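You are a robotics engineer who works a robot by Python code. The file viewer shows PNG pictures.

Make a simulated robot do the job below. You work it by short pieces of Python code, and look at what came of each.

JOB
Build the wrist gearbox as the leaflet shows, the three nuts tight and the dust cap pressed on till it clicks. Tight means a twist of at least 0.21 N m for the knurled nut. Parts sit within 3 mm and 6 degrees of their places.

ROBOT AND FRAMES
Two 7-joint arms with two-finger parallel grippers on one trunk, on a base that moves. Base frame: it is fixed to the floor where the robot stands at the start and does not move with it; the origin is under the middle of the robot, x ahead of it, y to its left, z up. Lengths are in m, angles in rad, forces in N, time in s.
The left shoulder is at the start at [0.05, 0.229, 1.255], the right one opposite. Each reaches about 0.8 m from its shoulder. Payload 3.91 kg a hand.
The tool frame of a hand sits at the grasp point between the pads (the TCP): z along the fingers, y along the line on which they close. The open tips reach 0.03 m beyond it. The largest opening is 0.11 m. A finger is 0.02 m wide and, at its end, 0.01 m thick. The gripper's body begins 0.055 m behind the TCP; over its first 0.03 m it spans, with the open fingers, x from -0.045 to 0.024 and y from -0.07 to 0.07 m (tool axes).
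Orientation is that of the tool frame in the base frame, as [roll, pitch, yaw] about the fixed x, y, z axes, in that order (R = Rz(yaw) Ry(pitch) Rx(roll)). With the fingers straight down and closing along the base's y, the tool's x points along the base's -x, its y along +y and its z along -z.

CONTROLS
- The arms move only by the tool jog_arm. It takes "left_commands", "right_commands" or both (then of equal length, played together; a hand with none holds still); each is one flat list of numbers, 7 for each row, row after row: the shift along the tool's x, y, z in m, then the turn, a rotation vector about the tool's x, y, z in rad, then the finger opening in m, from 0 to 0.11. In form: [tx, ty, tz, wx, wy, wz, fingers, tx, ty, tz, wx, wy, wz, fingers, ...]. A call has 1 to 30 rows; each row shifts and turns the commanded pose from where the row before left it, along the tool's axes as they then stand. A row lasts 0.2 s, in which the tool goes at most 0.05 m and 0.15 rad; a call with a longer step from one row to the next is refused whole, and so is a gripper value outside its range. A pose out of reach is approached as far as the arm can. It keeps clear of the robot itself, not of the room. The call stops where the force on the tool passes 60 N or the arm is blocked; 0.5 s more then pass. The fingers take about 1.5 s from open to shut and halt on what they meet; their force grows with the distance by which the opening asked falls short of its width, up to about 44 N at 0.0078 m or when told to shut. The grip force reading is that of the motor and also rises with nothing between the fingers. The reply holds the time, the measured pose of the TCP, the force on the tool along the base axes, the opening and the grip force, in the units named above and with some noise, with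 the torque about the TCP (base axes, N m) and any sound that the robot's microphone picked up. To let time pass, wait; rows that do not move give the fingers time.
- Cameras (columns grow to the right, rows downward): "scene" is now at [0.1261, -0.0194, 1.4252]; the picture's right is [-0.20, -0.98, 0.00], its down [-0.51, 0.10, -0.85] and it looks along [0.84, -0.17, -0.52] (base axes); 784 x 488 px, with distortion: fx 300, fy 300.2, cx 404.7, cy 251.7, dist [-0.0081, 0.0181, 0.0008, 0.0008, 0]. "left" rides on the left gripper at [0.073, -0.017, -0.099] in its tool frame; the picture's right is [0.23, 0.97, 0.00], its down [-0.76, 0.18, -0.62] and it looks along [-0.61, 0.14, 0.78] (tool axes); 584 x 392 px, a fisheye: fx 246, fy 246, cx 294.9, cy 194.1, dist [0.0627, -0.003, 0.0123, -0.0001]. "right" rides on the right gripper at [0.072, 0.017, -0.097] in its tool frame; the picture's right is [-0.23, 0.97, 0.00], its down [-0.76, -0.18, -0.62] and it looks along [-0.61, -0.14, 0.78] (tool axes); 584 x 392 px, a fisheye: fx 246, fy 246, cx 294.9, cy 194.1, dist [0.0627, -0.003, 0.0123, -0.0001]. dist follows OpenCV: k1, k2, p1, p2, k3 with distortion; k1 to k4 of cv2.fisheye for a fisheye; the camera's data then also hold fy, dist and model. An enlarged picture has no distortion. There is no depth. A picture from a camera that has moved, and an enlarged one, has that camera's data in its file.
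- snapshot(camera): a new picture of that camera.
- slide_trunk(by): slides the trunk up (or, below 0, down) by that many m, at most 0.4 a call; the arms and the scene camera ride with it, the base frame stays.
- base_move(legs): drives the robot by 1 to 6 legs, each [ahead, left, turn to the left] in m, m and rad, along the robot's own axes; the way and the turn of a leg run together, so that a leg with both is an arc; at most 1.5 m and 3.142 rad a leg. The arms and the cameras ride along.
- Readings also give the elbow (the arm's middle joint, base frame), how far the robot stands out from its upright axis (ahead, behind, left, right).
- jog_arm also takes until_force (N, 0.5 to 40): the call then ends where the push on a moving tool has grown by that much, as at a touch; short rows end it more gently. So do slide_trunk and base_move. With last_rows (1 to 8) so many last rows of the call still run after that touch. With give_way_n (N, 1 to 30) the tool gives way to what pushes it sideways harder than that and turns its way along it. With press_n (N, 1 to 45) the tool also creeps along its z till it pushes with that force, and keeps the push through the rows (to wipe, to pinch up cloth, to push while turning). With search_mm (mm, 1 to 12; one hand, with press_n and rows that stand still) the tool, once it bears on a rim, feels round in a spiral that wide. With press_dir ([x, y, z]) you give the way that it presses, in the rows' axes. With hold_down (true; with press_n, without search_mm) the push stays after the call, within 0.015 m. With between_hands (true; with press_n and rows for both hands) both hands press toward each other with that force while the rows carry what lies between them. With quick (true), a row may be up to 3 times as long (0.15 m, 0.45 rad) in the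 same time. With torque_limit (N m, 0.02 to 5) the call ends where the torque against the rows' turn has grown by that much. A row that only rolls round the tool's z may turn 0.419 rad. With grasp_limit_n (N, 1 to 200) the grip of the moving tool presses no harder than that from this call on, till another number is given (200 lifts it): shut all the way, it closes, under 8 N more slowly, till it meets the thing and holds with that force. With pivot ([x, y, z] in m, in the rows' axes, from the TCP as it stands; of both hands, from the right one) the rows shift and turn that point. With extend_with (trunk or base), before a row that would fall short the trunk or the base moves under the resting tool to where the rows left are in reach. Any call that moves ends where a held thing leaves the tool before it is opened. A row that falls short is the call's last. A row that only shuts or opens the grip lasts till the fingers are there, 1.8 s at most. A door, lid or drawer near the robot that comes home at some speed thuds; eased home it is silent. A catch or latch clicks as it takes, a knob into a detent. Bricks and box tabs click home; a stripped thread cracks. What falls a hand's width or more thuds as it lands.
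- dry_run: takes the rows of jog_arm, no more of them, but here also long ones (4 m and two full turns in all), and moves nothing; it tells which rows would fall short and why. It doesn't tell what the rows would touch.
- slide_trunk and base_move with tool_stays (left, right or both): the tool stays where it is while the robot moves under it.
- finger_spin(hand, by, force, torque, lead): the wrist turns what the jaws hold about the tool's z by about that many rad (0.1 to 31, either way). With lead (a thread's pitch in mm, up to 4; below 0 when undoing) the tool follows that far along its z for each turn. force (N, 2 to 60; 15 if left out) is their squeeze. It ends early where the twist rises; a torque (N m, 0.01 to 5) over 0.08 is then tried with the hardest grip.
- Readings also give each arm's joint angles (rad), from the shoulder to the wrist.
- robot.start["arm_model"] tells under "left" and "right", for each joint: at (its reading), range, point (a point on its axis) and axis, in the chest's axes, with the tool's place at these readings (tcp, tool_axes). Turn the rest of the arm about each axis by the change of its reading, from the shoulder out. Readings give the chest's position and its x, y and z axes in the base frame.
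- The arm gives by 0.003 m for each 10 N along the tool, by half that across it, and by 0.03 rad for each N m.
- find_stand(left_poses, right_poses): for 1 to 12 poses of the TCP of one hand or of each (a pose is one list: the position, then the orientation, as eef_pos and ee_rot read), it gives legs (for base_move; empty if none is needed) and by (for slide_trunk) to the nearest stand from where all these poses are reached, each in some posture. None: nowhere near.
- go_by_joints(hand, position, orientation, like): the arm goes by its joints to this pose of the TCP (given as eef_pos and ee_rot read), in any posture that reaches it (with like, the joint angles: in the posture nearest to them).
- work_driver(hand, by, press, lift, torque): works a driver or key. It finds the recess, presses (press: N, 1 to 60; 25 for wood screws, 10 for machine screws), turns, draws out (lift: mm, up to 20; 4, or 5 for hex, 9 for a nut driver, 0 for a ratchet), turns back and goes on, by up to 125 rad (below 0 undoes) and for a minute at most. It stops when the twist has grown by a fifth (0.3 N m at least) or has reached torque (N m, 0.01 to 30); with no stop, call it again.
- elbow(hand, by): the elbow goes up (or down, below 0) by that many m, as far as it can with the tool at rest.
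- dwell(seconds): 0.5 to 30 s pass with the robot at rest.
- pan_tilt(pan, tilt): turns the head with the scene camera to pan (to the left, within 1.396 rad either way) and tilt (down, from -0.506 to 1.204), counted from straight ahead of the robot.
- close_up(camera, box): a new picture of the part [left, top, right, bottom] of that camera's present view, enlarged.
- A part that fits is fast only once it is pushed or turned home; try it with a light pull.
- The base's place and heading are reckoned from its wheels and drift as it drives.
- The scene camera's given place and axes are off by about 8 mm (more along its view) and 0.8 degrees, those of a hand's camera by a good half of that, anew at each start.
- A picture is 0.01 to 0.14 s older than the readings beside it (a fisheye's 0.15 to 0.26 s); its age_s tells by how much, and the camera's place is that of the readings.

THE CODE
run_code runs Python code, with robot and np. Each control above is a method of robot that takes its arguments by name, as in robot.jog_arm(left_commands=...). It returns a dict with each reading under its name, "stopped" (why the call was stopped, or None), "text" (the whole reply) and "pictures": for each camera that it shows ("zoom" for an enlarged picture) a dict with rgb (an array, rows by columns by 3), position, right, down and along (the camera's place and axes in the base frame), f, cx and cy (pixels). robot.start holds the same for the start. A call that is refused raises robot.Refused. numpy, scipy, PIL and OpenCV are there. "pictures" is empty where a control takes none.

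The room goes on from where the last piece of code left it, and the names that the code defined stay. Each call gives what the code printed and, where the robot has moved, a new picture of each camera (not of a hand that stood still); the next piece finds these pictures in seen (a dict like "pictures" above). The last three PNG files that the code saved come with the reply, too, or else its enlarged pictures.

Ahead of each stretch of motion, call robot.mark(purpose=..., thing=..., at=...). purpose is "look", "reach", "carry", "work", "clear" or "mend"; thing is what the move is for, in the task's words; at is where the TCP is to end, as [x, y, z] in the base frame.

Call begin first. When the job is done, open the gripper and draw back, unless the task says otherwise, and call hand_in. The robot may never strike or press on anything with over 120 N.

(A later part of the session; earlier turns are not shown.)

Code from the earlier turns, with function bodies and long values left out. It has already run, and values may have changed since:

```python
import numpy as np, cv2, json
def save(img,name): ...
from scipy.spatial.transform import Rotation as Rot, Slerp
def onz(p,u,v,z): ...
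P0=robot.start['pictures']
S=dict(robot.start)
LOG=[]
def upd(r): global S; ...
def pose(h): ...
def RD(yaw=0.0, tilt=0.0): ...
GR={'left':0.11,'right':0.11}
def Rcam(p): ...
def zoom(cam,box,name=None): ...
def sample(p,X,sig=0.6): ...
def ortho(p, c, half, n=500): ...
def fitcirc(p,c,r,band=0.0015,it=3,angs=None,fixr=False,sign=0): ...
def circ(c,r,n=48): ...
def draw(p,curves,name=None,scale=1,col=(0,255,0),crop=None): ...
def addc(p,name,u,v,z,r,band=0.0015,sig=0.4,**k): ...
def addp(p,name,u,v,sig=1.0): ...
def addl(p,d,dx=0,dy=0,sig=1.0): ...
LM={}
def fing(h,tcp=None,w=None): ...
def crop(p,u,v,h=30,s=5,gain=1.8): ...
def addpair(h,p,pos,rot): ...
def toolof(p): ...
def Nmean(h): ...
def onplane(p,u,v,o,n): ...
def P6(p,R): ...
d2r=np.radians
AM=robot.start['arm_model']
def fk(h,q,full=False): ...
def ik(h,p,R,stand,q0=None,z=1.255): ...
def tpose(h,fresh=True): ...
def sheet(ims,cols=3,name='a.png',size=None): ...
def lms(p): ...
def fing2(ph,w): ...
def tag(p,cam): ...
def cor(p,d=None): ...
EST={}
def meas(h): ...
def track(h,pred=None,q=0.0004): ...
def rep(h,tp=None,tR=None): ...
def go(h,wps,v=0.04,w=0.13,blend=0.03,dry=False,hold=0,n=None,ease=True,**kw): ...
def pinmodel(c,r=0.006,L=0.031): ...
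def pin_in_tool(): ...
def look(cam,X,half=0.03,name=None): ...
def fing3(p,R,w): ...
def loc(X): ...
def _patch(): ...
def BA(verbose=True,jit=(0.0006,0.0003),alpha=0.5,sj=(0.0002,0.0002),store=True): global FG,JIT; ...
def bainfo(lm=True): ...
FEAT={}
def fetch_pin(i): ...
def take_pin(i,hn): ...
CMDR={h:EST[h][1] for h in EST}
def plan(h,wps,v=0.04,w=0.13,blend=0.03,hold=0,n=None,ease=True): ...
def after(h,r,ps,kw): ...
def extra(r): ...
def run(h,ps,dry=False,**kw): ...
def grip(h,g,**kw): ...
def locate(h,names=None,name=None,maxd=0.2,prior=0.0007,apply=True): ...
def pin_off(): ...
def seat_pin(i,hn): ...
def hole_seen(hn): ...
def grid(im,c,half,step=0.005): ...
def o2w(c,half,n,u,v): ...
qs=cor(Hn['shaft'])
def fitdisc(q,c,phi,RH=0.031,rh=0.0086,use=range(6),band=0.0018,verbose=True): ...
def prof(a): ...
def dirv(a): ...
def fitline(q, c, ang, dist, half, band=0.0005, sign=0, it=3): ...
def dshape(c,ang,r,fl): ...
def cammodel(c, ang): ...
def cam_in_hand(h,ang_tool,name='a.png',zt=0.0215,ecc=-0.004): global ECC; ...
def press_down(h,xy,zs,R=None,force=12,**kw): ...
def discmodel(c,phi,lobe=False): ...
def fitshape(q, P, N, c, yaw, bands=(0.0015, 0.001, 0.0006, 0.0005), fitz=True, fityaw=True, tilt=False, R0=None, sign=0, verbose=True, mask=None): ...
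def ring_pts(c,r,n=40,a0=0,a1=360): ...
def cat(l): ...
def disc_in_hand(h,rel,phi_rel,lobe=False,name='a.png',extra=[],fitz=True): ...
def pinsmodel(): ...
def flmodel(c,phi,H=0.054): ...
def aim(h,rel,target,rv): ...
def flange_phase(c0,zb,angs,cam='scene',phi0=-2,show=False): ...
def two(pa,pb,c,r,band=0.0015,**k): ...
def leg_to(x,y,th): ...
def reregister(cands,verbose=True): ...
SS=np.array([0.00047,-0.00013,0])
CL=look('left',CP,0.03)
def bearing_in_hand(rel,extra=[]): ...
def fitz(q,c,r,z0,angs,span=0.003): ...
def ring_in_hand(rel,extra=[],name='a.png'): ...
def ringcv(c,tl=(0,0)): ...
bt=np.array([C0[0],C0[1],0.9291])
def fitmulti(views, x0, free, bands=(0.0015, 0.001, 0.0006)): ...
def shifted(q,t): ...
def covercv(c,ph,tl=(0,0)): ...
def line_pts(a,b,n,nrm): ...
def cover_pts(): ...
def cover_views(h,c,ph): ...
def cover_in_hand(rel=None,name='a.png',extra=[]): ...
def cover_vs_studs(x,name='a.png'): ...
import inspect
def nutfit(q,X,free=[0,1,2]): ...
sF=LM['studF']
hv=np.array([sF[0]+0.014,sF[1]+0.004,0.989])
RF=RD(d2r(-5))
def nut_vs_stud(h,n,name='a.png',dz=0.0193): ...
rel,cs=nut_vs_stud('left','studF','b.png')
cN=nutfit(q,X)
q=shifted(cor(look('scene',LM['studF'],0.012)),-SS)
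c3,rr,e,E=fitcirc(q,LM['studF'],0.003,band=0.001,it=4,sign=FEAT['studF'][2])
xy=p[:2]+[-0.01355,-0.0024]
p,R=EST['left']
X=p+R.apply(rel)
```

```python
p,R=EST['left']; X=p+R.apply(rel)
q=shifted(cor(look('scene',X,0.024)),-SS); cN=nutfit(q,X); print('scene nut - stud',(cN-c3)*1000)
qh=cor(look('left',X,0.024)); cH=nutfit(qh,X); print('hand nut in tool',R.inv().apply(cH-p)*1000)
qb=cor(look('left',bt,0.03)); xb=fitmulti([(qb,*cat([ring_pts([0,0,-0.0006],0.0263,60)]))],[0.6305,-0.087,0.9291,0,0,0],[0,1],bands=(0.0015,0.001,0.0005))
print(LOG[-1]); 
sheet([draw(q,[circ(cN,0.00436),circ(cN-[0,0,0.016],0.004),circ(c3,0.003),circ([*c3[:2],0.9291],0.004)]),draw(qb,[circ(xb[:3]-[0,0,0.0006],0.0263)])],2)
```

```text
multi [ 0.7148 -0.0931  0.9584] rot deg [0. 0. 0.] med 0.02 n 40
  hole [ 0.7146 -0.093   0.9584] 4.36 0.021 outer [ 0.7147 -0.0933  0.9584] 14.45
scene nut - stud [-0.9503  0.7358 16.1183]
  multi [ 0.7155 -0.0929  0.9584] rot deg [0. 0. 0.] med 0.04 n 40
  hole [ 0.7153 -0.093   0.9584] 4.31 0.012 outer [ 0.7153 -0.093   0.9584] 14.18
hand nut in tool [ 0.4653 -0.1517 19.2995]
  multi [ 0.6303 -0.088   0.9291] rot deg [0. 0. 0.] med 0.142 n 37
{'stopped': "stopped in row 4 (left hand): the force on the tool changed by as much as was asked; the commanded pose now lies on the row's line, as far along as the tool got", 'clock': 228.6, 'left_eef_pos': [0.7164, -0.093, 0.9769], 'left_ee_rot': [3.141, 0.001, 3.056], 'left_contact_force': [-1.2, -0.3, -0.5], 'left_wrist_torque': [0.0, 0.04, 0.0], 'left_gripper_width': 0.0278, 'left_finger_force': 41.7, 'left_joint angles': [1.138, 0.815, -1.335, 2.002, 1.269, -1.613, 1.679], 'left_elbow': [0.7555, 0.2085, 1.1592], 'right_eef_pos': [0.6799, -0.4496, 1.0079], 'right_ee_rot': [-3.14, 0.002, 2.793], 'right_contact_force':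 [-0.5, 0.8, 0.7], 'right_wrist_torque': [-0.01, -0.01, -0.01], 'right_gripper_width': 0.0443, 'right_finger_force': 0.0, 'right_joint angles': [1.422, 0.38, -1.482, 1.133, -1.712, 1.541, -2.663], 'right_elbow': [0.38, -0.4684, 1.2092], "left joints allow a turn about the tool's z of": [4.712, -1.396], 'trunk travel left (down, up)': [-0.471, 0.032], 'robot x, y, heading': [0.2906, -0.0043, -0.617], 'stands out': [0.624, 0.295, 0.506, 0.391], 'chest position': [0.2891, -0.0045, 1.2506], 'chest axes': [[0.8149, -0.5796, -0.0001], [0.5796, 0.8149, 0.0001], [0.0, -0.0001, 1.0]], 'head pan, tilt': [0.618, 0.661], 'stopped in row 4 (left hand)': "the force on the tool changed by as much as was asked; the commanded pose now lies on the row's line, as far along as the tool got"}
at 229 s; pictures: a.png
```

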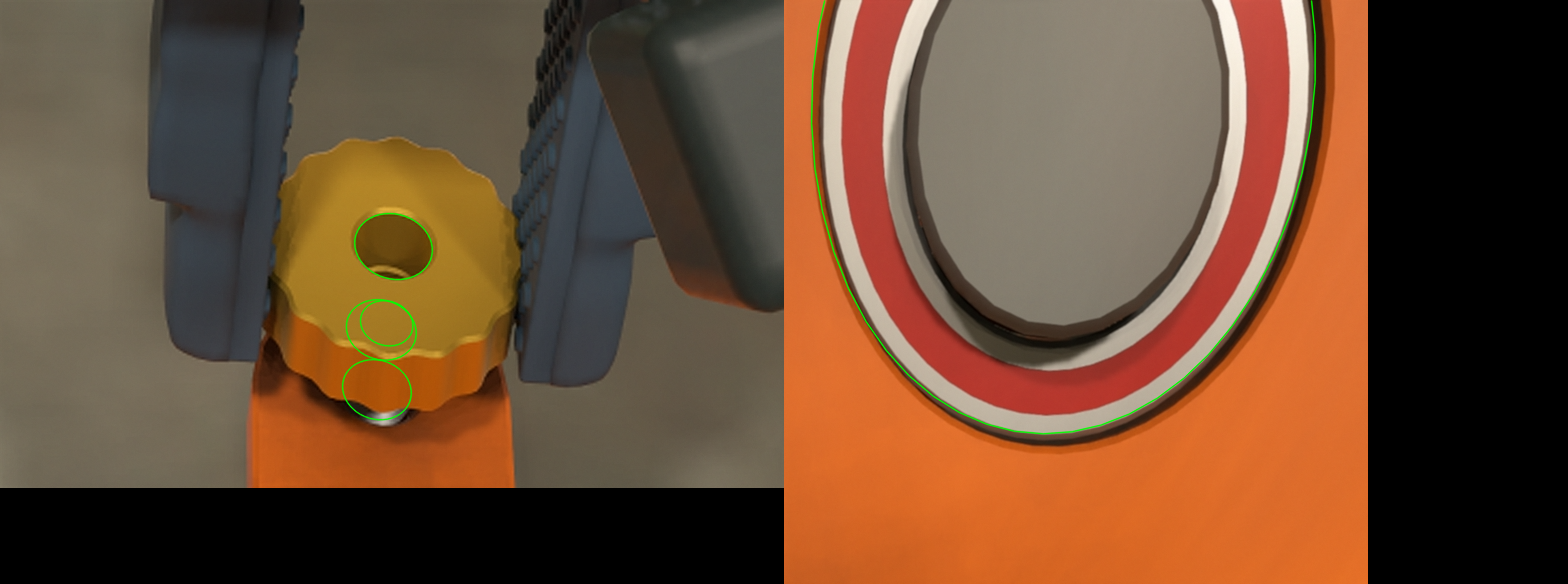

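```python
def scene_off(names):
    o=[]
    for n in names:
        q=cor(look('scene',LM[n],0.012)); best=None
        for off in [(a*1e-3,b*1e-3) for a in(-2,-1,0,1,2) for b in(-2,-1,0,1,2)]:
            cs,rr,e,E=fitcirc(q,LM[n]+[*off,0],0.003,band=0.001,it=4,sign=FEAT[n][2]); sc=e+abs(rr-0.003)*0.3
            if best is None or sc<best[0]: best=(sc,cs,rr,e)
        print('  ',n,(best[1]-LM[n])*1000,round(best[2]*1e3,2),round(best[3]*1e3,3)); o.append(best[1]-LM[n])
    return np.mean(o,0)
so=scene_off(['studL','studR'])
q=shifted(cor(look('scene',X,0.024)),-so); cN=nutfit(q,X); print('scene nut - stud',(cN-LM['studF'])*1000)
Rr=Rot.from_euler('z',d2r(-4.8)); cvs=[Rr.apply(a)+[0.6305,-0.087,0.9291] for a in covercv(np.array([0,0,-0.0006]),0)]
qh=cor(look('left',[*LM['studF'][:2]-np.array([0.02,0]),0.93],0.035))
sheet([draw(q,[circ(cN,0.00436),circ(cN-[0,0,0.016],0.004),circ(LM['studF'],0.003),circ([*LM['studF'][:2],0.9291],0.004)]+cvs),draw(qh,cvs)],2)
```

```text
studL [ 0.6205 -0.2063  0.    ] 2.97 0.023
   studR [ 0.4889 -0.0614  0.    ] 2.98 0.021
  multi [ 0.7147 -0.0931  0.9584] rot deg [0. 0. 0.] med 0.018 n 40
  hole [ 0.7145 -0.093   0.9584] 4.36 0.023 outer [ 0.7146 -0.0934  0.9584] 14.5
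scene nut - stud [-1.2288  0.6265 16.1183]
at 229 s; pictures: a.png
```

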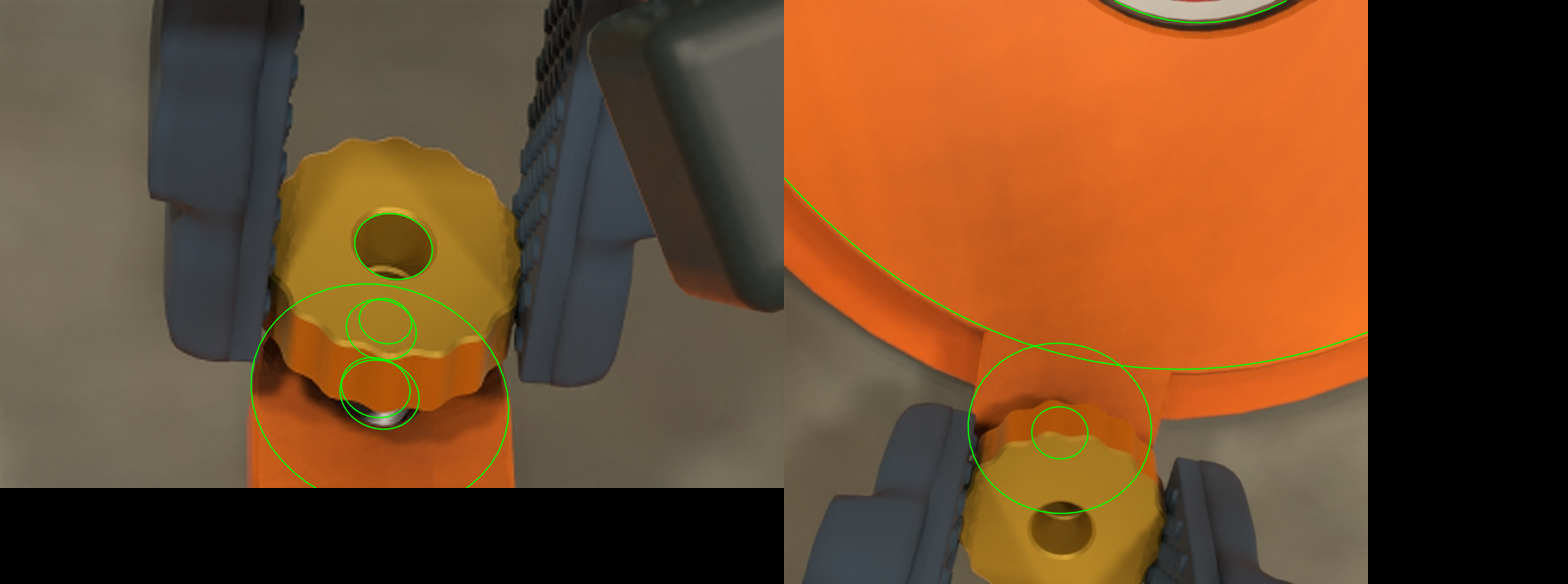

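```python
p,R=EST['left']; xy=p[:2]+[0.0010,-0.0004]
r=press_down('left',xy,[0.9779]+list(np.arange(0.9765,0.9645,-0.0015)),force=5)
def nut_state(h,n,refs,name='a.png'):
    p,R=EST[h]; X=p+R.apply(rel); so=scene_off(refs) if refs else SS
    q=shifted(cor(look('scene',X,0.024)),-so); cN=nutfit(q,X); print('scene nut - stud',(cN-LM[n])*1000,' bottom below tip mm',(0.9423-(X[2]-0.016))*1000)
    qh=cor(look(h,X,0.024)); cH=nutfit(qh,X); print('hand nut in tool',R.inv().apply(cH-p)*1000)
    sheet([draw(q,[circ(cN,0.00436)]),draw(qh,[circ(cH,0.00436)])],2,name)
nut_state('left','studF',['studL','studR'])
```

```text
>> stopped in row 4 (left hand): the force on the tool changed by as much as was asked; the commanded pose now lies on the row's line, as far along as the tool got | 
left t=229.9 est [ 0.7167 -0.0923  0.9794] rot [-0.03  0.16 -5.  ] F [-2.2, 0.8, 1.0] T [0.01, 0.09, 0.0] w 0.0278 gf 40.9
    cam-aim [-0.4  2.  15.3] read-aim [ 0.3 -0.2 14.5] rot mrad [-0.4  2.8  0. ] q [ 1.14  0.82 -1.33  2.    1.27 -1.61  1.67]
   studL [ 0.5959 -0.2399  0.    ] 2.97 0.023
   studR [ 0.4747 -0.0655  0.    ] 2.98 0.02
  multi [ 0.7158 -0.0934  0.9601] rot deg [0. 0. 0.] med 0.014 n 40
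  hole [ 0.7156 -0.0934  0.9601] 4.36 0.017 outer [ 0.7157 -0.0937  0.9601] 14.5
scene nut - stud [-0.125   0.2939 17.8292]  bottom below tip mm -1.795156776244644
  multi [ 0.7163 -0.0924  0.9601] rot deg [0. 0. 0.] med 0.044 n 40
  hole [ 0.7161 -0.0925  0.9601] 4.31 0.012 outer [ 0.7162 -0.0925  0.9601] 14.16
hand nut in tool [ 0.4634 -0.1489 19.2995]
at 230 s; pictures: scene, a.png
```

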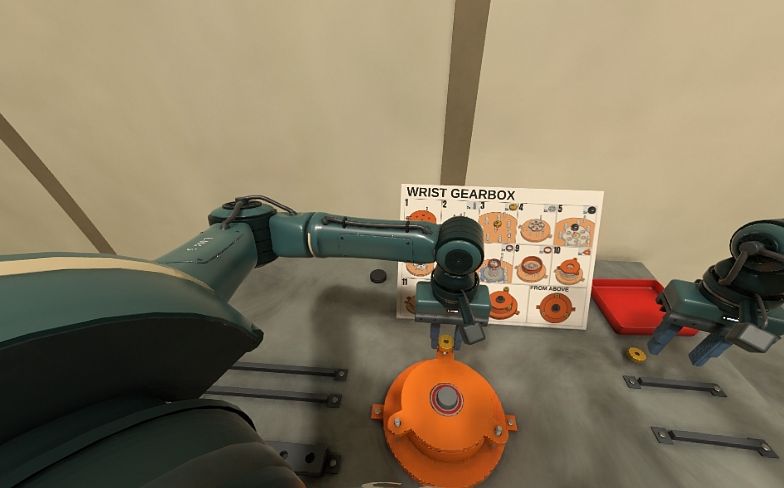

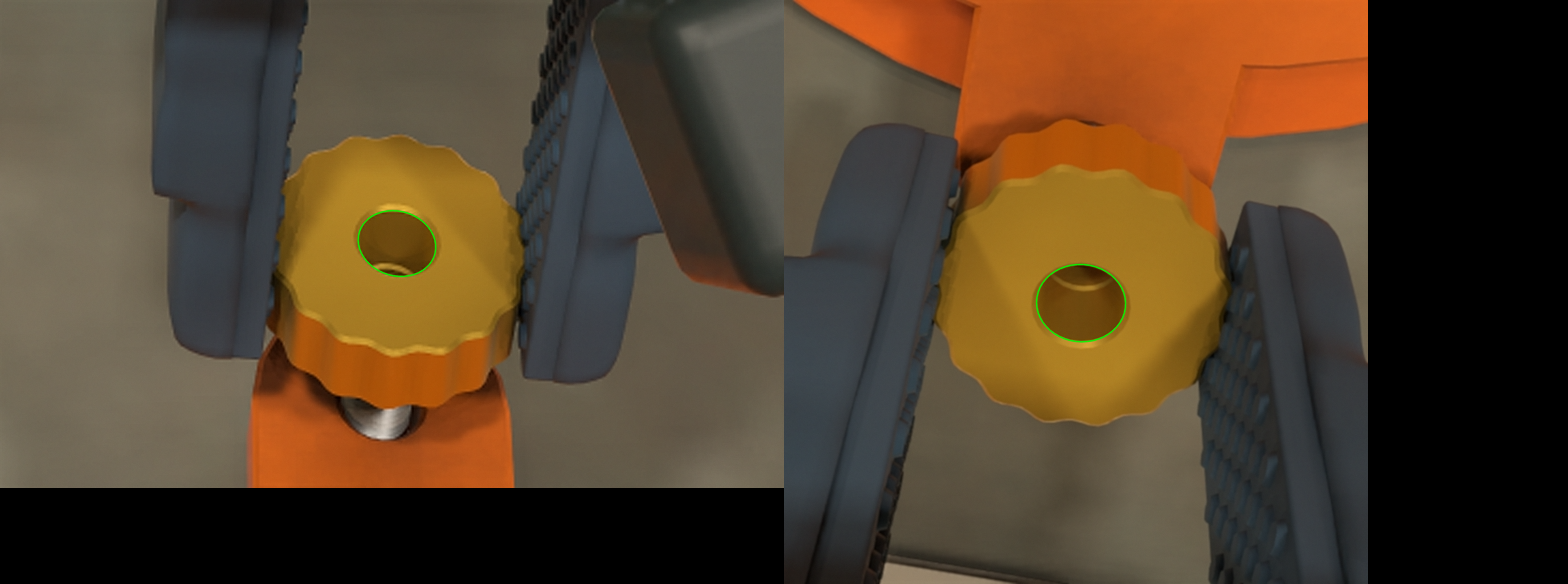

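```python
def sync(h):
    track(h); CMDR[h]=EST[h][1]
def show(r,h):
    extra(r); p,R=pose(h)
    print(h,'t',S['clock'],'read',p,'yaw',np.round(np.degrees((R*RD().inv()).as_euler('xyz')),1),'F',S[h+'_contact_force'],'T',S[h+'_wrist_torque'],'w',S[h+'_gripper_width'],'gf',S[h+'_finger_force'],'q7',S[h+'_joint angles'][6],'allow',S.get(h+" joints allow a turn about the tool's z of"))
robot.mark(purpose='work',thing='knurled nut',at=[float(sF[0]),float(sF[1]),0.9645])
rows=[0,0,0.002,0,0,0,0.018]+[0,0,0,0,0,0,0.018]*2+[0,0,0,0,0,0.15,0.018]+[0,0,0,0,0,0.3,0.018]*13+[0,0,0,0,0,0.15,0.018]+[0,0,0,0,0,0,0.018]*2
try:
    r=upd(robot.jog_arm(left_commands=rows,press_n=6,pivot=[0.00046,-0.00015,0.025],torque_limit=0.3))
except robot.Refused as e:
    print('refused',e); r=None
if r is not None:
    show(r,'left'); print(S['left_mean force']); sync('left'); nut_state('left','studF',['studL','studR'])
```

```text
left t 234.0 read [ 0.7163 -0.0927  0.9699] yaw [ -0.3   0.2 114.7] F [-3.9, -1.7, 6.0] T [0.08, 0.03, 0.01] w 0.0278 gf 40.9 q7 -2.482 allow [0.524, -5.76]
[-3.22, -1.29, 5.83]
   studL [ 0.6816 -0.1671  0.    ] 2.97 0.018
   studR [ 0.5454 -0.0294  0.    ] 2.97 0.019
  multi [ 0.7164 -0.0912  0.9514] rot deg [0. 0. 0.] med 0.295 n 40
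  hole [ 0.7165 -0.091   0.9514] 4.56 0.27 outer [ 0.7161 -0.0918  0.9514] 14.62
scene nut - stud [0.7898 2.6632 9.1355]  bottom below tip mm 6.898473952451467
  multi [ 0.7158 -0.0932  0.9514] rot deg [0. 0. 0.] med 0.209 n 40
  hole [ 0.7161 -0.093   0.9514] 4.8 0.01 outer [ 0.716  -0.0931  0.9514] 14.12
hand nut in tool [ 0.2438 -0.1117 19.2987]
at 234 s; pictures: scene, left, a.png
```

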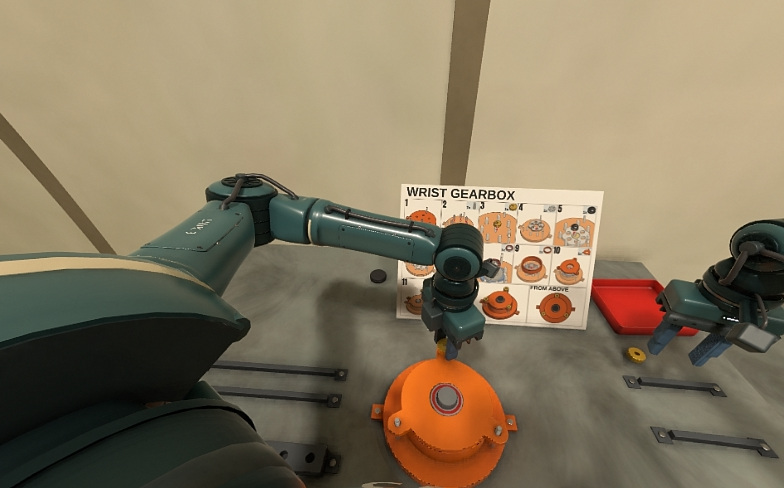

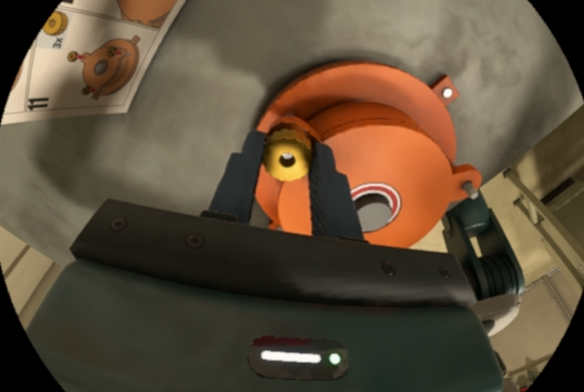

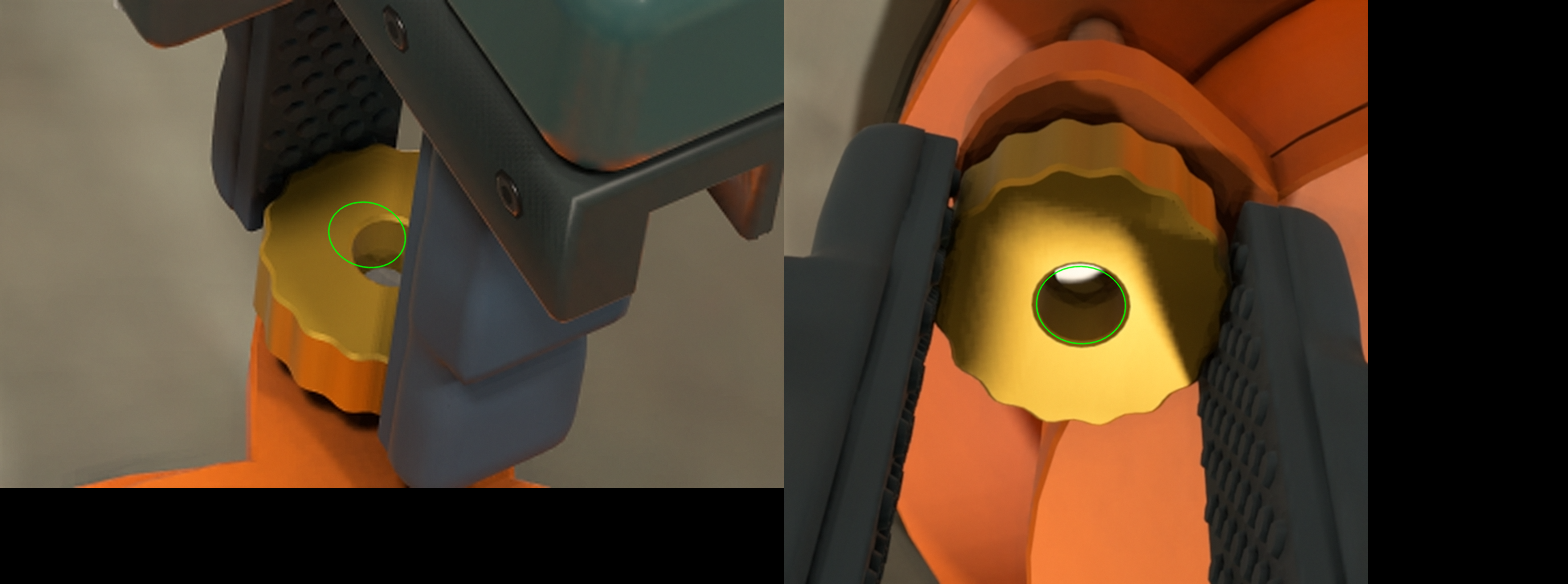

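```python
r=upd(robot.finger_spin(hand='left',by=31,lead=1.25,torque=0.35,force=15)); print(r['text']); sync('left'); GR['left']=S['left_gripper_width']
def nut_seat(h,n,refs,name='a.png'):
    so=scene_off(refs) if refs else SS; X=np.r_[LM[n][:2],0.9451]
    cv=[circ(X,0.0048),circ(X,0.015),circ(LM[n],0.003)]
    v=look(h,X,0.026); ims=[draw(shifted(cor(look('scene',X,0.026)),-so),cv)]
    if v is not None: ims.append(draw(cor(v),cv))
    sheet(ims,2,name)
nut_seat('left','studF',['studL','studR'])
```

```text
clock: 302.3
left_eef_pos: [0.7168, -0.0935, 0.9658]
left_ee_rot: [3.14, -0.01, -1.33]
left_contact_force: [-0.7, 0.6, 0.6]
left_mean force: [-0.14, 0.33, -0.16]
left_wrist_torque: [0.03, 0.0, 0.01]
left_gripper_width: 0.0438
left_finger_force: 0.0
left_joint angles: [1.066, 0.806, -1.286, 1.997, 1.218, -1.618, -2.723]
left_elbow: [0.7501, 0.2062, 1.1435]
right_eef_pos: [0.68, -0.4496, 1.008]
right_ee_rot: [-3.14, 0.002, 2.793]
right_contact_force: [-0.7, -0.1, 0.1]
right_mean force: [0.08, 0.04, 0.02]
right_wrist_torque: [0.0, -0.01, 0.01]
right_gripper_width: 0.0443
right_finger_force: 0.0
right_joint angles: [1.422, 0.38, -1.482, 1.133, -1.712, 1.541, -2.663]
right_elbow: [0.38, -0.4684, 1.2092]
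trunk travel left (down, up): [-0.471, 0.032]
robot x, y, heading: [0.2906, -0.0043, -0.617]
stands out: [0.624, 0.295, 0.505, 0.391]
chest position: [0.2897, -0.0049, 1.2501]
chest axes: [[0.8149, -0.5796, 0.0], [0.5796, 0.8149, 0.0], [0.0, 0.0, 1.0]]
head pan, tilt: [0.618, 0.661]
fingers rolled: 19.024
strokes: 7
   studL [ 0.6212 -0.2041  0.    ] 2.98 0.025
   studR [ 0.4939 -0.0376  0.    ] 2.98 0.024
at 302 s; pictures: scene, left, a.png
```

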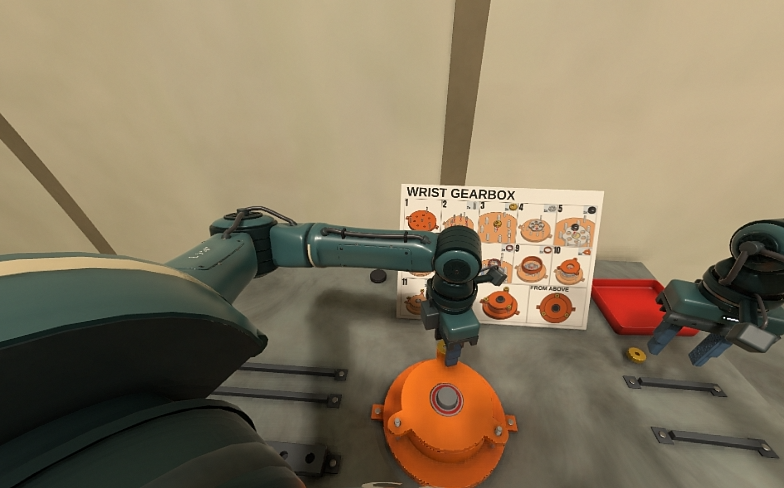

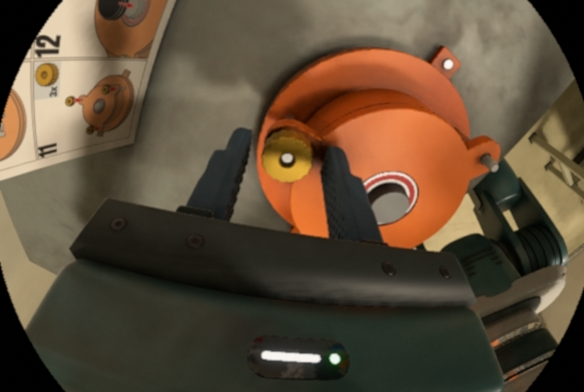

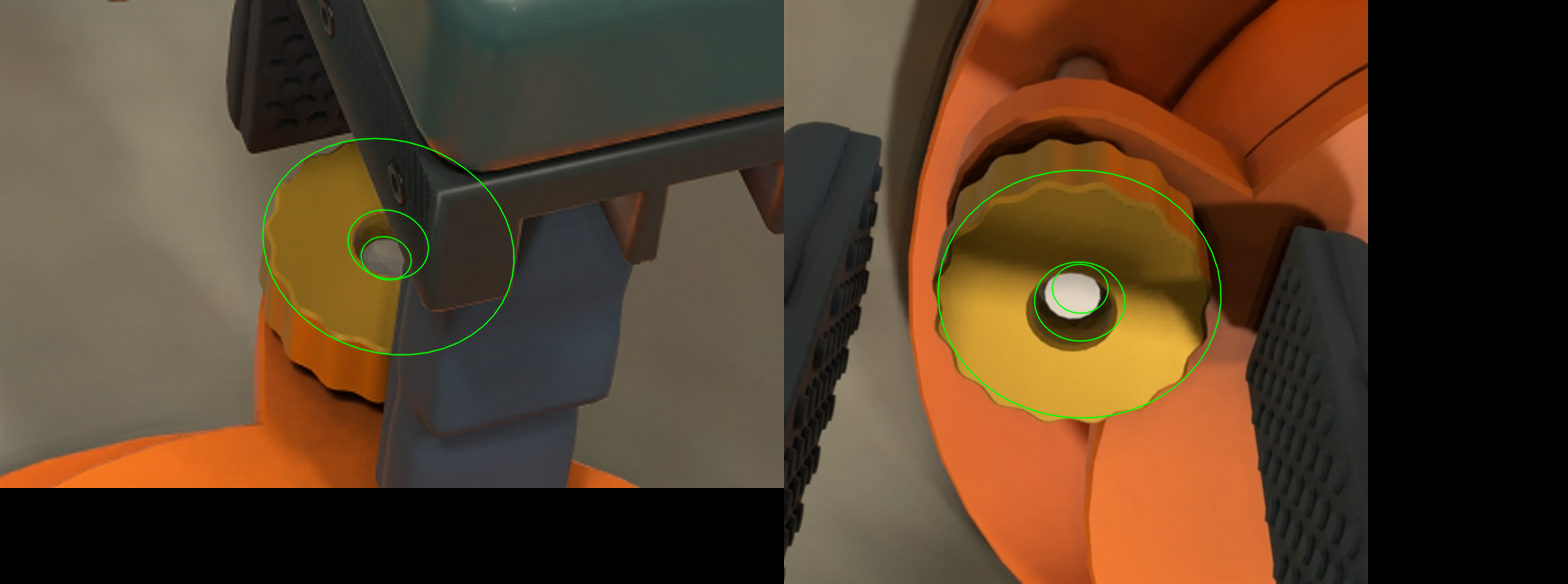

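```python
print(r['stopped'])
r=upd(robot.finger_spin(hand='left',by=15,lead=1.25,torque=0.35,force=15)); show(r,'left'); sync('left'); GR['left']=S['left_gripper_width']
print([l for l in r['text'].split('\n') if not l.startswith(('left_','right_','chest','head','trunk','robot','stands'))])
nut_seat('left','studF',['studL','studR'])
```

```text
None
   >> the twist at the wrist rose to the torque asked for | fingers rolled: 8.29 / strokes: 5 / stopped: the twist at the wrist rose to the torque asked for
left t 349.8 read [ 0.7156 -0.0934  0.9635] yaw [  0.3   0.5 164.6] F [0.4, -0.3, -1.1] T [0.0, -0.04, -0.01] w 0.0439 gf 0.0 q7 -1.693 allow [0.524, -5.76]
['clock: 349.8', 'fingers rolled: 8.29', 'strokes: 5', 'stopped: the twist at the wrist rose to the torque asked for']
   studL [ 0.6415 -0.2087  0.    ] 2.99 0.022
   studR [ 0.4939 -0.0396  0.    ] 2.97 0.024
at 350 s; pictures: scene, left, a.png
```

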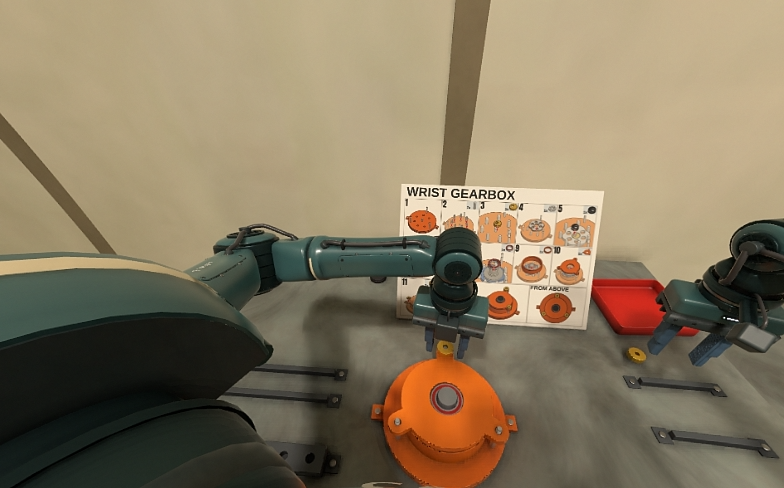

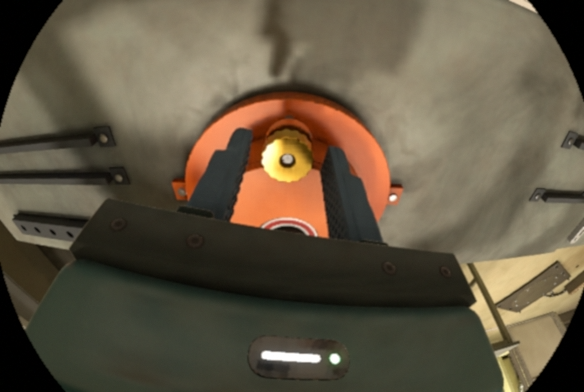

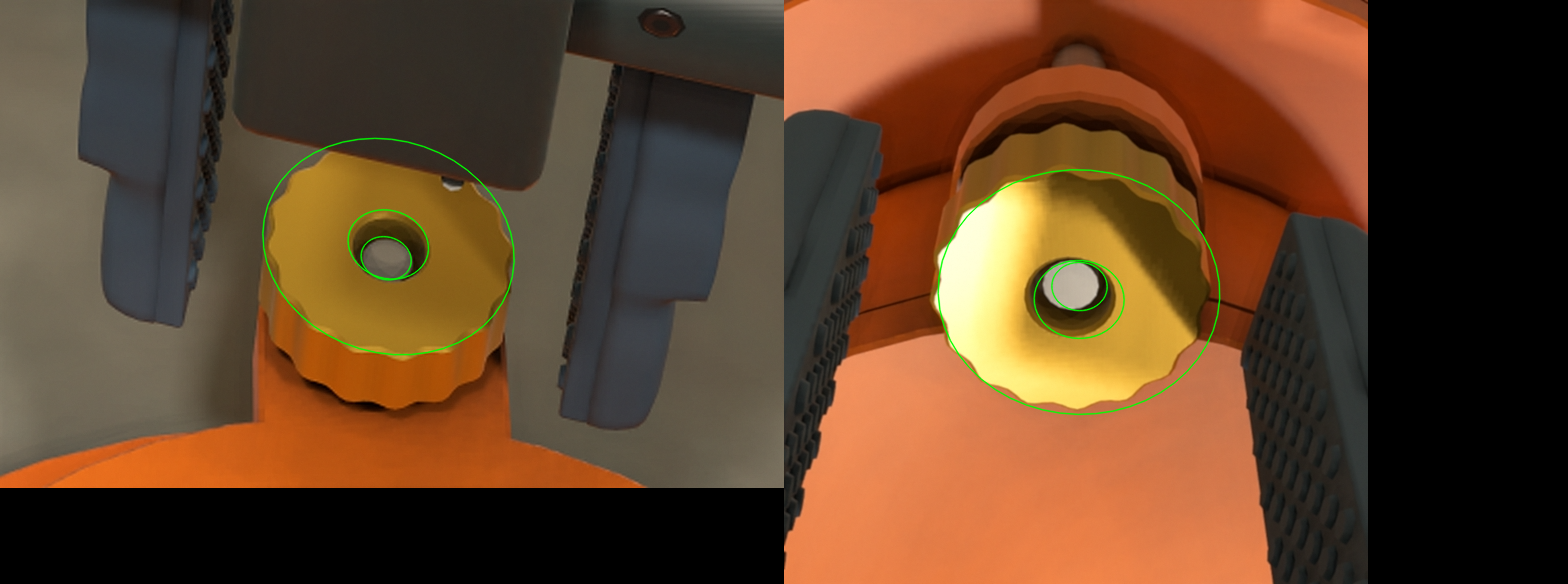

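```python
p,R=EST['left']; W=p+[0,0,0.19]
z1=look('scene',p+[0,0,0.11],0.13); q=cor(z1)
cv=[circ(p+[0,0,h],r) for h,r in[(0.10,0.045),(0.14,0.045)]]+[[W]]+[[W+[0,0.05,0]],[W+[0,-0.05,0]],[W+[0.05,0,0]],[W+[-0.05,0,0]]]
p2,R2=EST['right']; z2=zoom('scene',[640,200,784,380])
sheet([draw(q,[np.array(c) for c in cv]),z2['rgb']],2)
print(S['left_elbow'],W)
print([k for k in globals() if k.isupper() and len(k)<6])
print(LM.keys())
save(CL['rgb'],'b.png')
```

```text
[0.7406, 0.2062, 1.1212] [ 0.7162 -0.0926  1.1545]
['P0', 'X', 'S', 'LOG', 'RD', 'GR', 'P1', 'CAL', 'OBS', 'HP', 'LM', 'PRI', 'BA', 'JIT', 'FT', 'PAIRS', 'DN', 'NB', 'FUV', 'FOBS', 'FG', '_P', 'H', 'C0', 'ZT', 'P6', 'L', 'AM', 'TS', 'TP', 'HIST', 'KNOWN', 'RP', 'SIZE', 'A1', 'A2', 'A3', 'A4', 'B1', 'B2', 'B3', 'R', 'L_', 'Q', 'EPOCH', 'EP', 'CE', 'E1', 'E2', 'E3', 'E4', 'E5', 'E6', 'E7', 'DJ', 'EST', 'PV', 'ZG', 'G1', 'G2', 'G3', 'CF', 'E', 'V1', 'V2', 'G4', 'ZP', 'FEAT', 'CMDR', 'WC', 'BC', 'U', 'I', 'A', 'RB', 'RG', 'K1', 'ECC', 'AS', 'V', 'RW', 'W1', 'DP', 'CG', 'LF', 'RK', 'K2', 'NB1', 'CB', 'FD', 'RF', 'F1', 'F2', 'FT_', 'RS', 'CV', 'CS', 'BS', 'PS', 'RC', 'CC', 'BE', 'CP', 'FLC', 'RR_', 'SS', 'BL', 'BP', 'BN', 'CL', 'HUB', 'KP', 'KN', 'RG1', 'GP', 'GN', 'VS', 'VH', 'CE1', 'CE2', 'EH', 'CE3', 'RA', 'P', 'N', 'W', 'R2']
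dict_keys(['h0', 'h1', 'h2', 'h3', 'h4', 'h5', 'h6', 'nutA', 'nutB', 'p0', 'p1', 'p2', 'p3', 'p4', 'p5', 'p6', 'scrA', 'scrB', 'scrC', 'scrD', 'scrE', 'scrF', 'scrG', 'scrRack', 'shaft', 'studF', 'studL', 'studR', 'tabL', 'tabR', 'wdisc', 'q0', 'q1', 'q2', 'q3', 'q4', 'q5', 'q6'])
at 350 s; pictures: a.png, b.png
```

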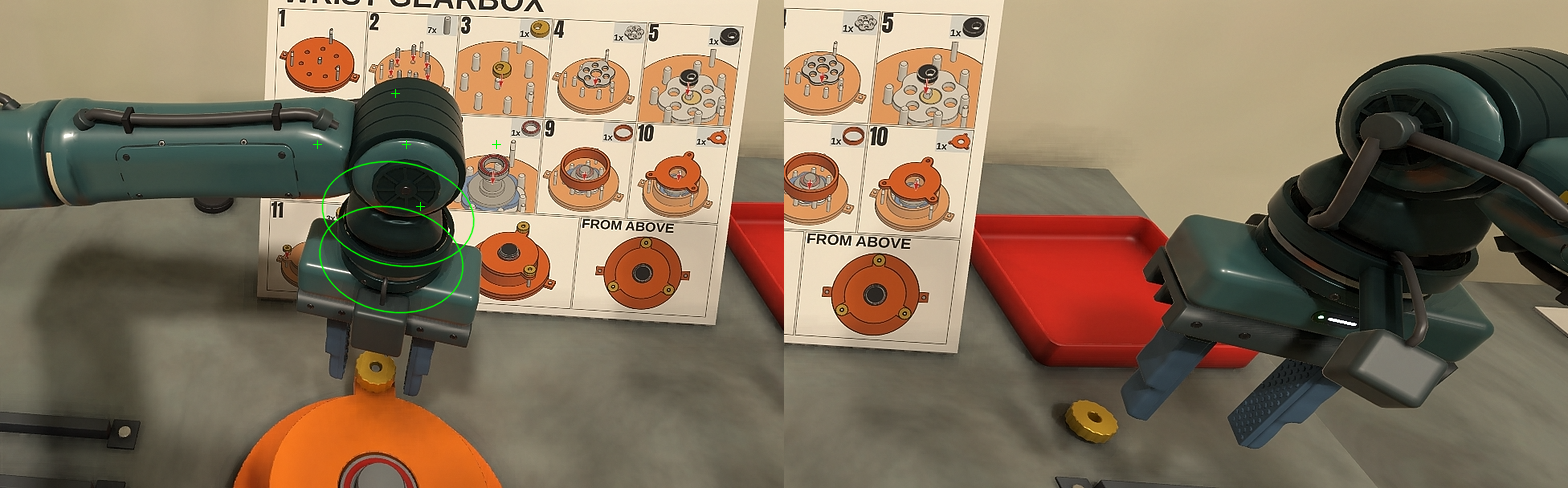

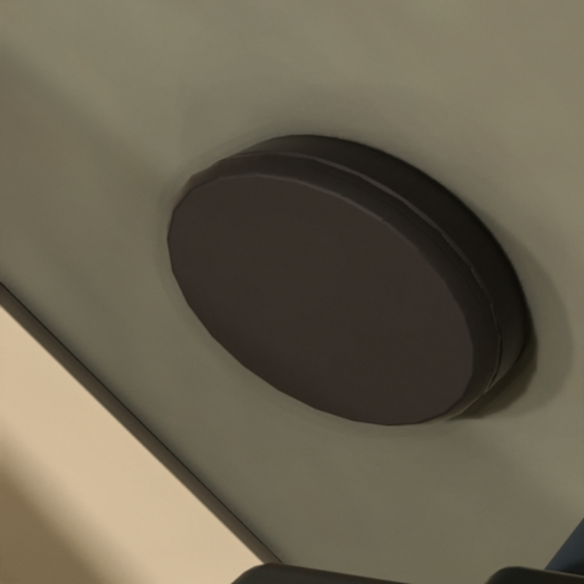

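```python
pics={k:v for k,v in globals().items() if isinstance(v,dict) and 'rgb' in v and 'position' in v}
for k,v in pics.items():
    if v['rgb'].shape[:2] in((488,784),(392,584)) and v['f']<400: print(k,v.get('cam'),np.round(v['position'],2),np.round(v['along'],2))
pd={k:v for k,v in globals().items() if isinstance(v,dict) and any(c in v and isinstance(v[c],dict) and 'rgb' in v[c] for c in('scene','left','right'))}
for k,v in pd.items(): print(k,{c:(np.round(v[c]['position'],2).tolist(),np.round(v[c]['along'],2).tolist()) for c in v if isinstance(v[c],dict) and 'rgb' in v[c]})
st=robot.start['pictures']
sheet([st['scene']['rgb'],st['left']['rgb'],st['right']['rgb'],robot.snapshot(camera='left')['pictures']['left']['rgb']],2)
```

```text
p1 scene [ 0.13 -0.02  1.43] [ 0.84 -0.17 -0.52]
pn scene [ 0.36 -0.08  1.39] [ 0.58 -0.05 -0.81]
seen {'scene': ([0.41, -0.02, 1.41], [0.79, -0.0, -0.61]), 'right': ([0.62, -0.41, 1.11], [0.52, -0.34, -0.78]), 'left': ([0.79, -0.09, 1.06], [-0.62, 0.02, -0.79])}
P0 {'scene': ([0.13, -0.02, 1.43], [0.84, -0.17, -0.52]), 'right': ([0.25, -0.12, 1.26], [0.61, -0.14, -0.78]), 'left': ([0.45, 0.21, 1.23], [0.61, 0.14, -0.78])}
P1 {'scene': ([0.13, -0.02, 1.43], [0.84, -0.17, -0.52]), 'right': ([0.33, -0.41, 1.23], [0.61, -0.14, -0.78]), 'left': ([0.45, 0.21, 1.23], [0.61, 0.14, -0.78])}
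TP {'left': ([0.79, -0.09, 1.06], [-0.62, 0.02, -0.79]), 'right': ([0.62, -0.41, 1.11], [0.52, -0.34, -0.78])}
at 350 s; pictures: a.png
```

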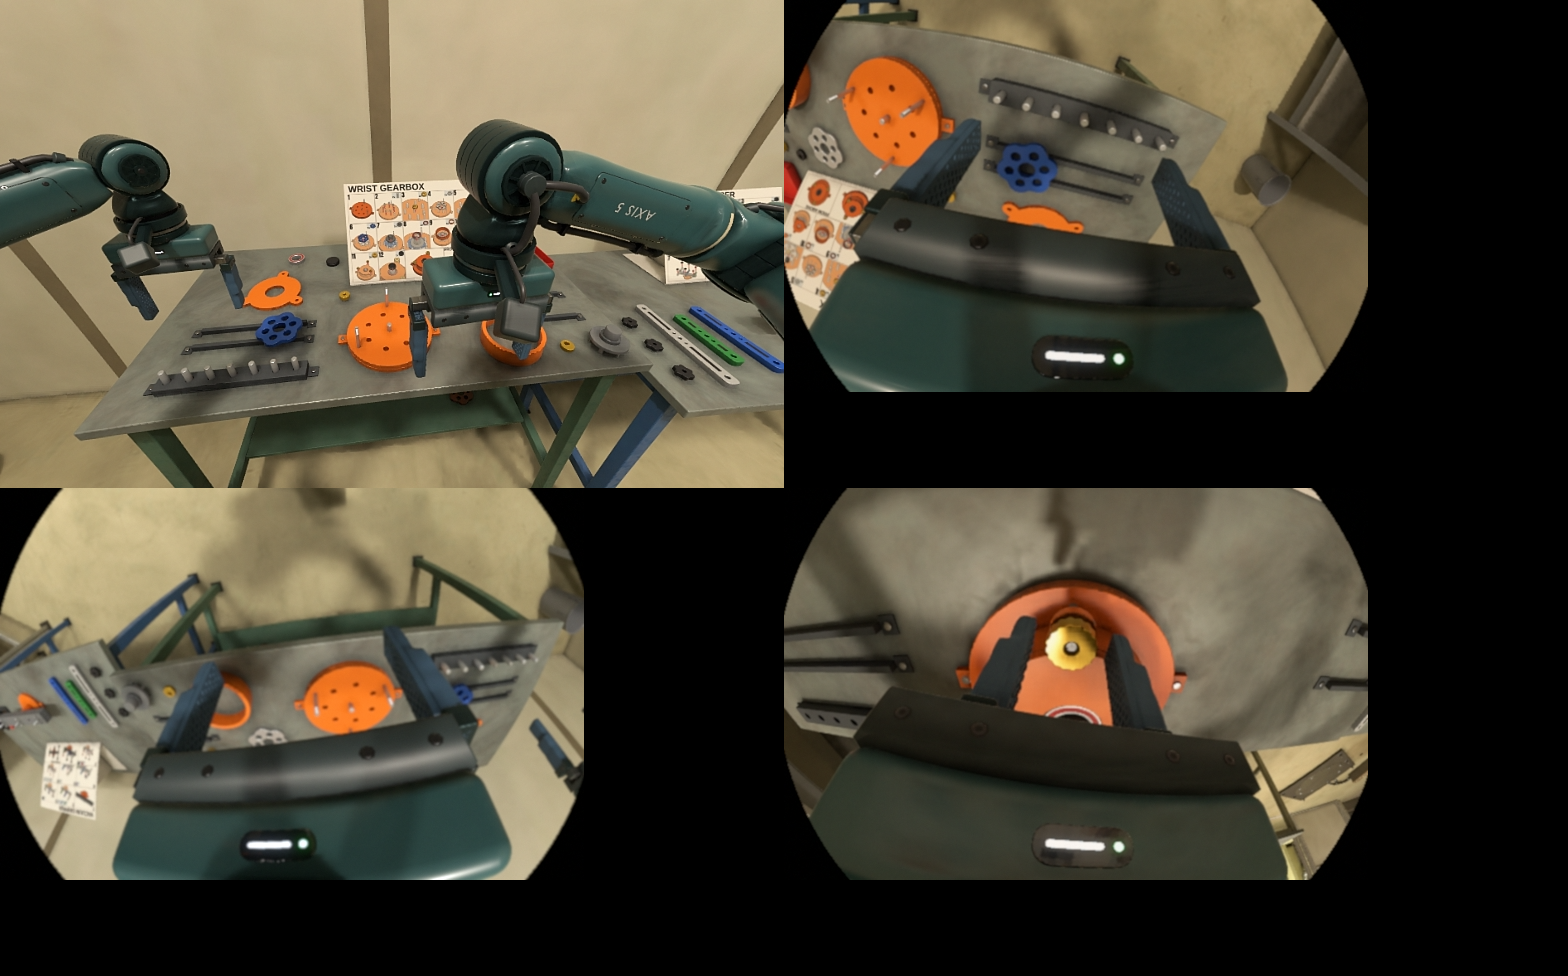

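```python
q=cor(P0['right']); qs=cor(P0['scene'])
for n,uv in dict(greenR=(217,97),blue=(194,90),greenL=(417,72)).items(): print(n,onz(q,*uv,0.0))
print('shelf',onz(q,222,143,0.2),onz(q,436,120,0.2))
for n,uv in dict(cornerR=(652,366),cornerL=(75,434),nbr=(686,414),nbr2=(783,403)).items(): print(n,onz(qs,*uv,0.86))
print('legs at top',onz(qs,600,380,0.78),onz(qs,660,400,0.75))
print(robot.start['text'][:1500])
print([ (l['clock'],l['robot x, y, heading'],l['stands out']) for i,l in enumerate(LOG) if 'stands out' in l and (i==0 or ('robot x, y, heading' in LOG[i-1] and np.abs(np.array(l['robot x, y, heading'])-LOG[i-1]['robot x, y, heading']).max()>0.01))])
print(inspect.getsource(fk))
```

```text
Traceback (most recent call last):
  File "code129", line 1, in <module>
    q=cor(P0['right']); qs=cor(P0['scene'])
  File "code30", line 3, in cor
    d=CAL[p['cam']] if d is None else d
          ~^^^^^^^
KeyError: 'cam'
at 350 s; pictures: none, as the robot has not moved
```

```python
q=P0['right']; qs=P0['scene']
for n,uv in dict(greenR=(217,97),blue=(194,90),greenL=(417,72)).items(): print(n,onz(q,*uv,0.0))
print('shelf',onz(q,222,143,0.2),onz(q,436,120,0.2))
for n,uv in dict(cornerR=(652,366),cornerL=(75,434),nbr=(686,414),nbr2=(783,403)).items(): print(n,onz(qs,*uv,0.86))
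print('legs at top',onz(qs,600,380,0.78),onz(qs,660,400,0.75))
print(robot.start['text'][600:2500])
print([ (l['clock'],l['robot x, y, heading'],l['stands out']) for i,l in enumerate(LOG) if 'stands out' in l and (i==0 or ('robot x, y, heading' in LOG[i-1] and np.abs(np.array(l['robot x, y, heading'])-LOG[i-1]['robot x, y, heading']).max()>0.01))])
print(AM['right']['range'],AM['left']['range'])
```

```text
greenR [ 0.5017 -0.597  -0.    ]
blue [ 0.4265 -0.705   0.    ]
greenL [0.5861 0.4595 0.    ]
shelf [ 0.6856 -0.5843  0.2   ] [0.7831 0.4721 0.2   ]
cornerR [ 0.4491 -0.6433  0.86  ]
cornerL [0.5376 0.5001 0.86  ]
nbr [ 0.3482 -0.6093  0.86  ]
nbr2 [ 0.3385 -0.8094  0.86  ]
legs at top [ 0.4842 -0.5738  0.78  ] [ 0.4291 -0.6981  0.75  ]
w: [0.2962, -0.4186, 1.2599]
trunk travel left (down, up): [-0.475, 0.028]
robot x, y, heading: [-0.0005, 0.0004, -0.003]
stands out: [0.568, 0.295, 0.485, 0.486]
chest position: [0.001, -0.0003, 1.2546]
chest axes: [[1.0, 0.0, 0.0], [0.0, 1.0, 0.0], [0.0, 0.0, 1.0]]
head pan, tilt: [-0.199, 0.548]
[(2.6, [-0.0005, 0.0004, -0.003], [0.568, 0.295, 0.486, 0.591]), (11.1, [0.2589, -0.0667, -0.078], [0.447, 0.295, 0.556, 0.591]), (168.0, [0.2905, -0.0043, -0.617], [0.523, 0.295, 0.594, 0.49])]
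[[-1.15192, 2.96706], [-0.40143, 2.56563], [-2.56563, 2.56563], [0.03491, 2.51327], [-2.86234, 2.86234], [-2.00713, 2.00713], [-3.00197, 3.00197]] [[-1.15192, 2.96706], [-0.40143, 2.56563], [-2.56563, 2.56563], [0.03491, 2.51327], [-2.86234, 2.86234], [-2.00713, 2.00713], [-3.00197, 3.00197]]
at 350 s; pictures: none, as the robot has not moved
```

```python
nutC=np.array([1.02,-0.512,0.8765])
rg=np.array(AM['right']['range'])
def test(st,z=1.255,verbose=False):
    out=[]
    for h,n,p_,yw in[('right','park',[0.72,-0.475,1.0],-20),('right','B',[0.747,-0.487,0.896],-60),('right','R',[0.5823,-0.1574,0.965],-60),('right','Rhi',[0.5823,-0.1574,1.0],-60),('right','L',[0.5938,-0.01,0.965],-60),('right','C',[1.02,-0.512,0.896],-270),('left','hub',[0.6305,-0.0871,0.96],-45)]:
        q0=np.array(S[h+'_joint angles']); best=None
        for q7 in(-2,0,2):
            q0[6]=q7; q,e=ik(h,p_,RD(d2r(yw)),st,q0,z)
            if best is None or e<best[1]-0.05: best=(q,e)
        q,e=best; X,Q,pts,ax=fk(h,q,True); B=Rot.from_euler('z',st[2]); el=B.apply(pts[3])+[st[0],st[1],z]
        m=np.minimum(q-rg[:,0],rg[:,1]-q)[:6].min()
        out.append(f"{n}:{e:.1f}/{m:.2f}")
        if verbose: print('   ',n,np.round(q,2),round(e,1),'elbow',np.round(el,2))
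    print(st,z,' '.join(out),'leg',round(np.hypot(0.5-st[0],-0.59-st[1]),3))
for st in[(0.26,-0.30,0.75),(0.26,-0.32,0.75),(0.255,-0.32,0.87),(0.26,-0.28,0.70),(0.25,-0.34,0.87),(0.24,-0.34,1.0)]:
    test(st)
test((0.255,-0.32,0.87),verbose=True)
```

```text
(0.26, -0.3, 0.75) 1.255 park:0.0/0.19 B:0.0/0.43 R:0.0/0.35 Rhi:0.0/0.31 L:0.0/0.39 C:0.0/0.52 hub:0.0/0.16 leg 0.376
(0.26, -0.32, 0.75) 1.255 park:0.0/0.18 B:0.0/0.42 R:0.0/0.41 Rhi:0.0/0.38 L:0.0/0.49 C:0.0/0.56 hub:0.0/0.15 leg 0.361
(0.255, -0.32, 0.87) 1.255 park:0.0/0.15 B:0.0/0.40 R:0.0/0.32 Rhi:0.0/0.28 L:0.0/0.40 C:0.0/0.64 hub:0.0/0.20 leg 0.365
(0.26, -0.28, 0.7) 1.255 park:0.0/0.22 B:0.0/0.46 R:0.0/0.32 Rhi:0.0/0.29 L:0.0/0.40 C:0.0/0.37 hub:0.0/0.13 leg 0.392
(0.25, -0.34, 0.87) 1.255 park:0.0/0.16 B:0.0/0.41 R:0.0/0.39 Rhi:0.0/0.36 L:0.0/0.37 C:0.0/0.61 hub:0.0/0.16 leg 0.354
(0.24, -0.34, 1.0) 1.255 park:0.0/0.17 B:0.0/0.42 R:0.0/0.30 Rhi:0.0/0.26 L:0.0/0.50 C:0.0/0.60 hub:10.6/0.05 leg 0.361
    park [ 1.16  2.14 -1.6   2.36 -1.69  1.15 -1.68] 0.0 elbow [ 0.58 -0.71  1.31]
    B [ 0.97  1.9  -1.78  2.11 -1.85  0.81 -0.92] 0.0 elbow [ 0.65 -0.68  1.3 ]
    R [ 1.31  0.8  -1.66  2.2  -1.88  1.46  0.2 ] 0.0 elbow [ 0.76 -0.39  1.19]
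    Rhi [ 1.36  0.81 -1.59  2.23 -1.79  1.53  0.21] 0.0 elbow [ 0.77 -0.39  1.21]
    L [ 1.19  0.39 -1.39  1.61 -1.92  1.61 -0.04] 0.0 elbow [ 0.72 -0.28  1.15]
    C [ 0.97  1.28 -1.43  0.68 -1.32  1.18  1.77] 0.0 elbow [ 0.74 -0.55  1.2 ]
    hub [ 1.15 -0.2  -1.38  1.17  1.09 -1.65 -0.35] 0.0 elbow [0.35 0.02 1.14]
(0.255, -0.32, 0.87) 1.255 park:0.0/0.15 B:0.0/0.40 R:0.0/0.32 Rhi:0.0/0.28 L:0.0/0.40 C:0.0/0.64 hub:0.0/0.20 leg 0.365
at 350 s; pictures: none, as the robot has not moved
```

```python
p,R=EST['left']; CMDR['left']=R
y0=np.degrees((R*RD().inv()).as_euler('xyz'))[2]; print(y0)
robot.mark(purpose='reach',thing='dust cap',at=[0.987,0.05,0.8935])
RCp=RD(d2r(-94.5))
wps=[(p+[0,0.002,0.03],RD(d2r(y0)),0.046),(np.array([0.79,0.06,1.0]),RD(d2r(-115)),0.055),(np.array([0.89,0.085,0.98]),RCp,0.062),(np.array([0.982,0.075,0.935]),RCp,0.062)]
ps=plan('left',wps,v=0.04,w=0.14,blend=0.03,hold=2); print(len(ps))
r=run('left',ps,dry=True)
```

```text
164.5677930246255
20
20 rows every row is in reach
at 350 s; pictures: scene
```

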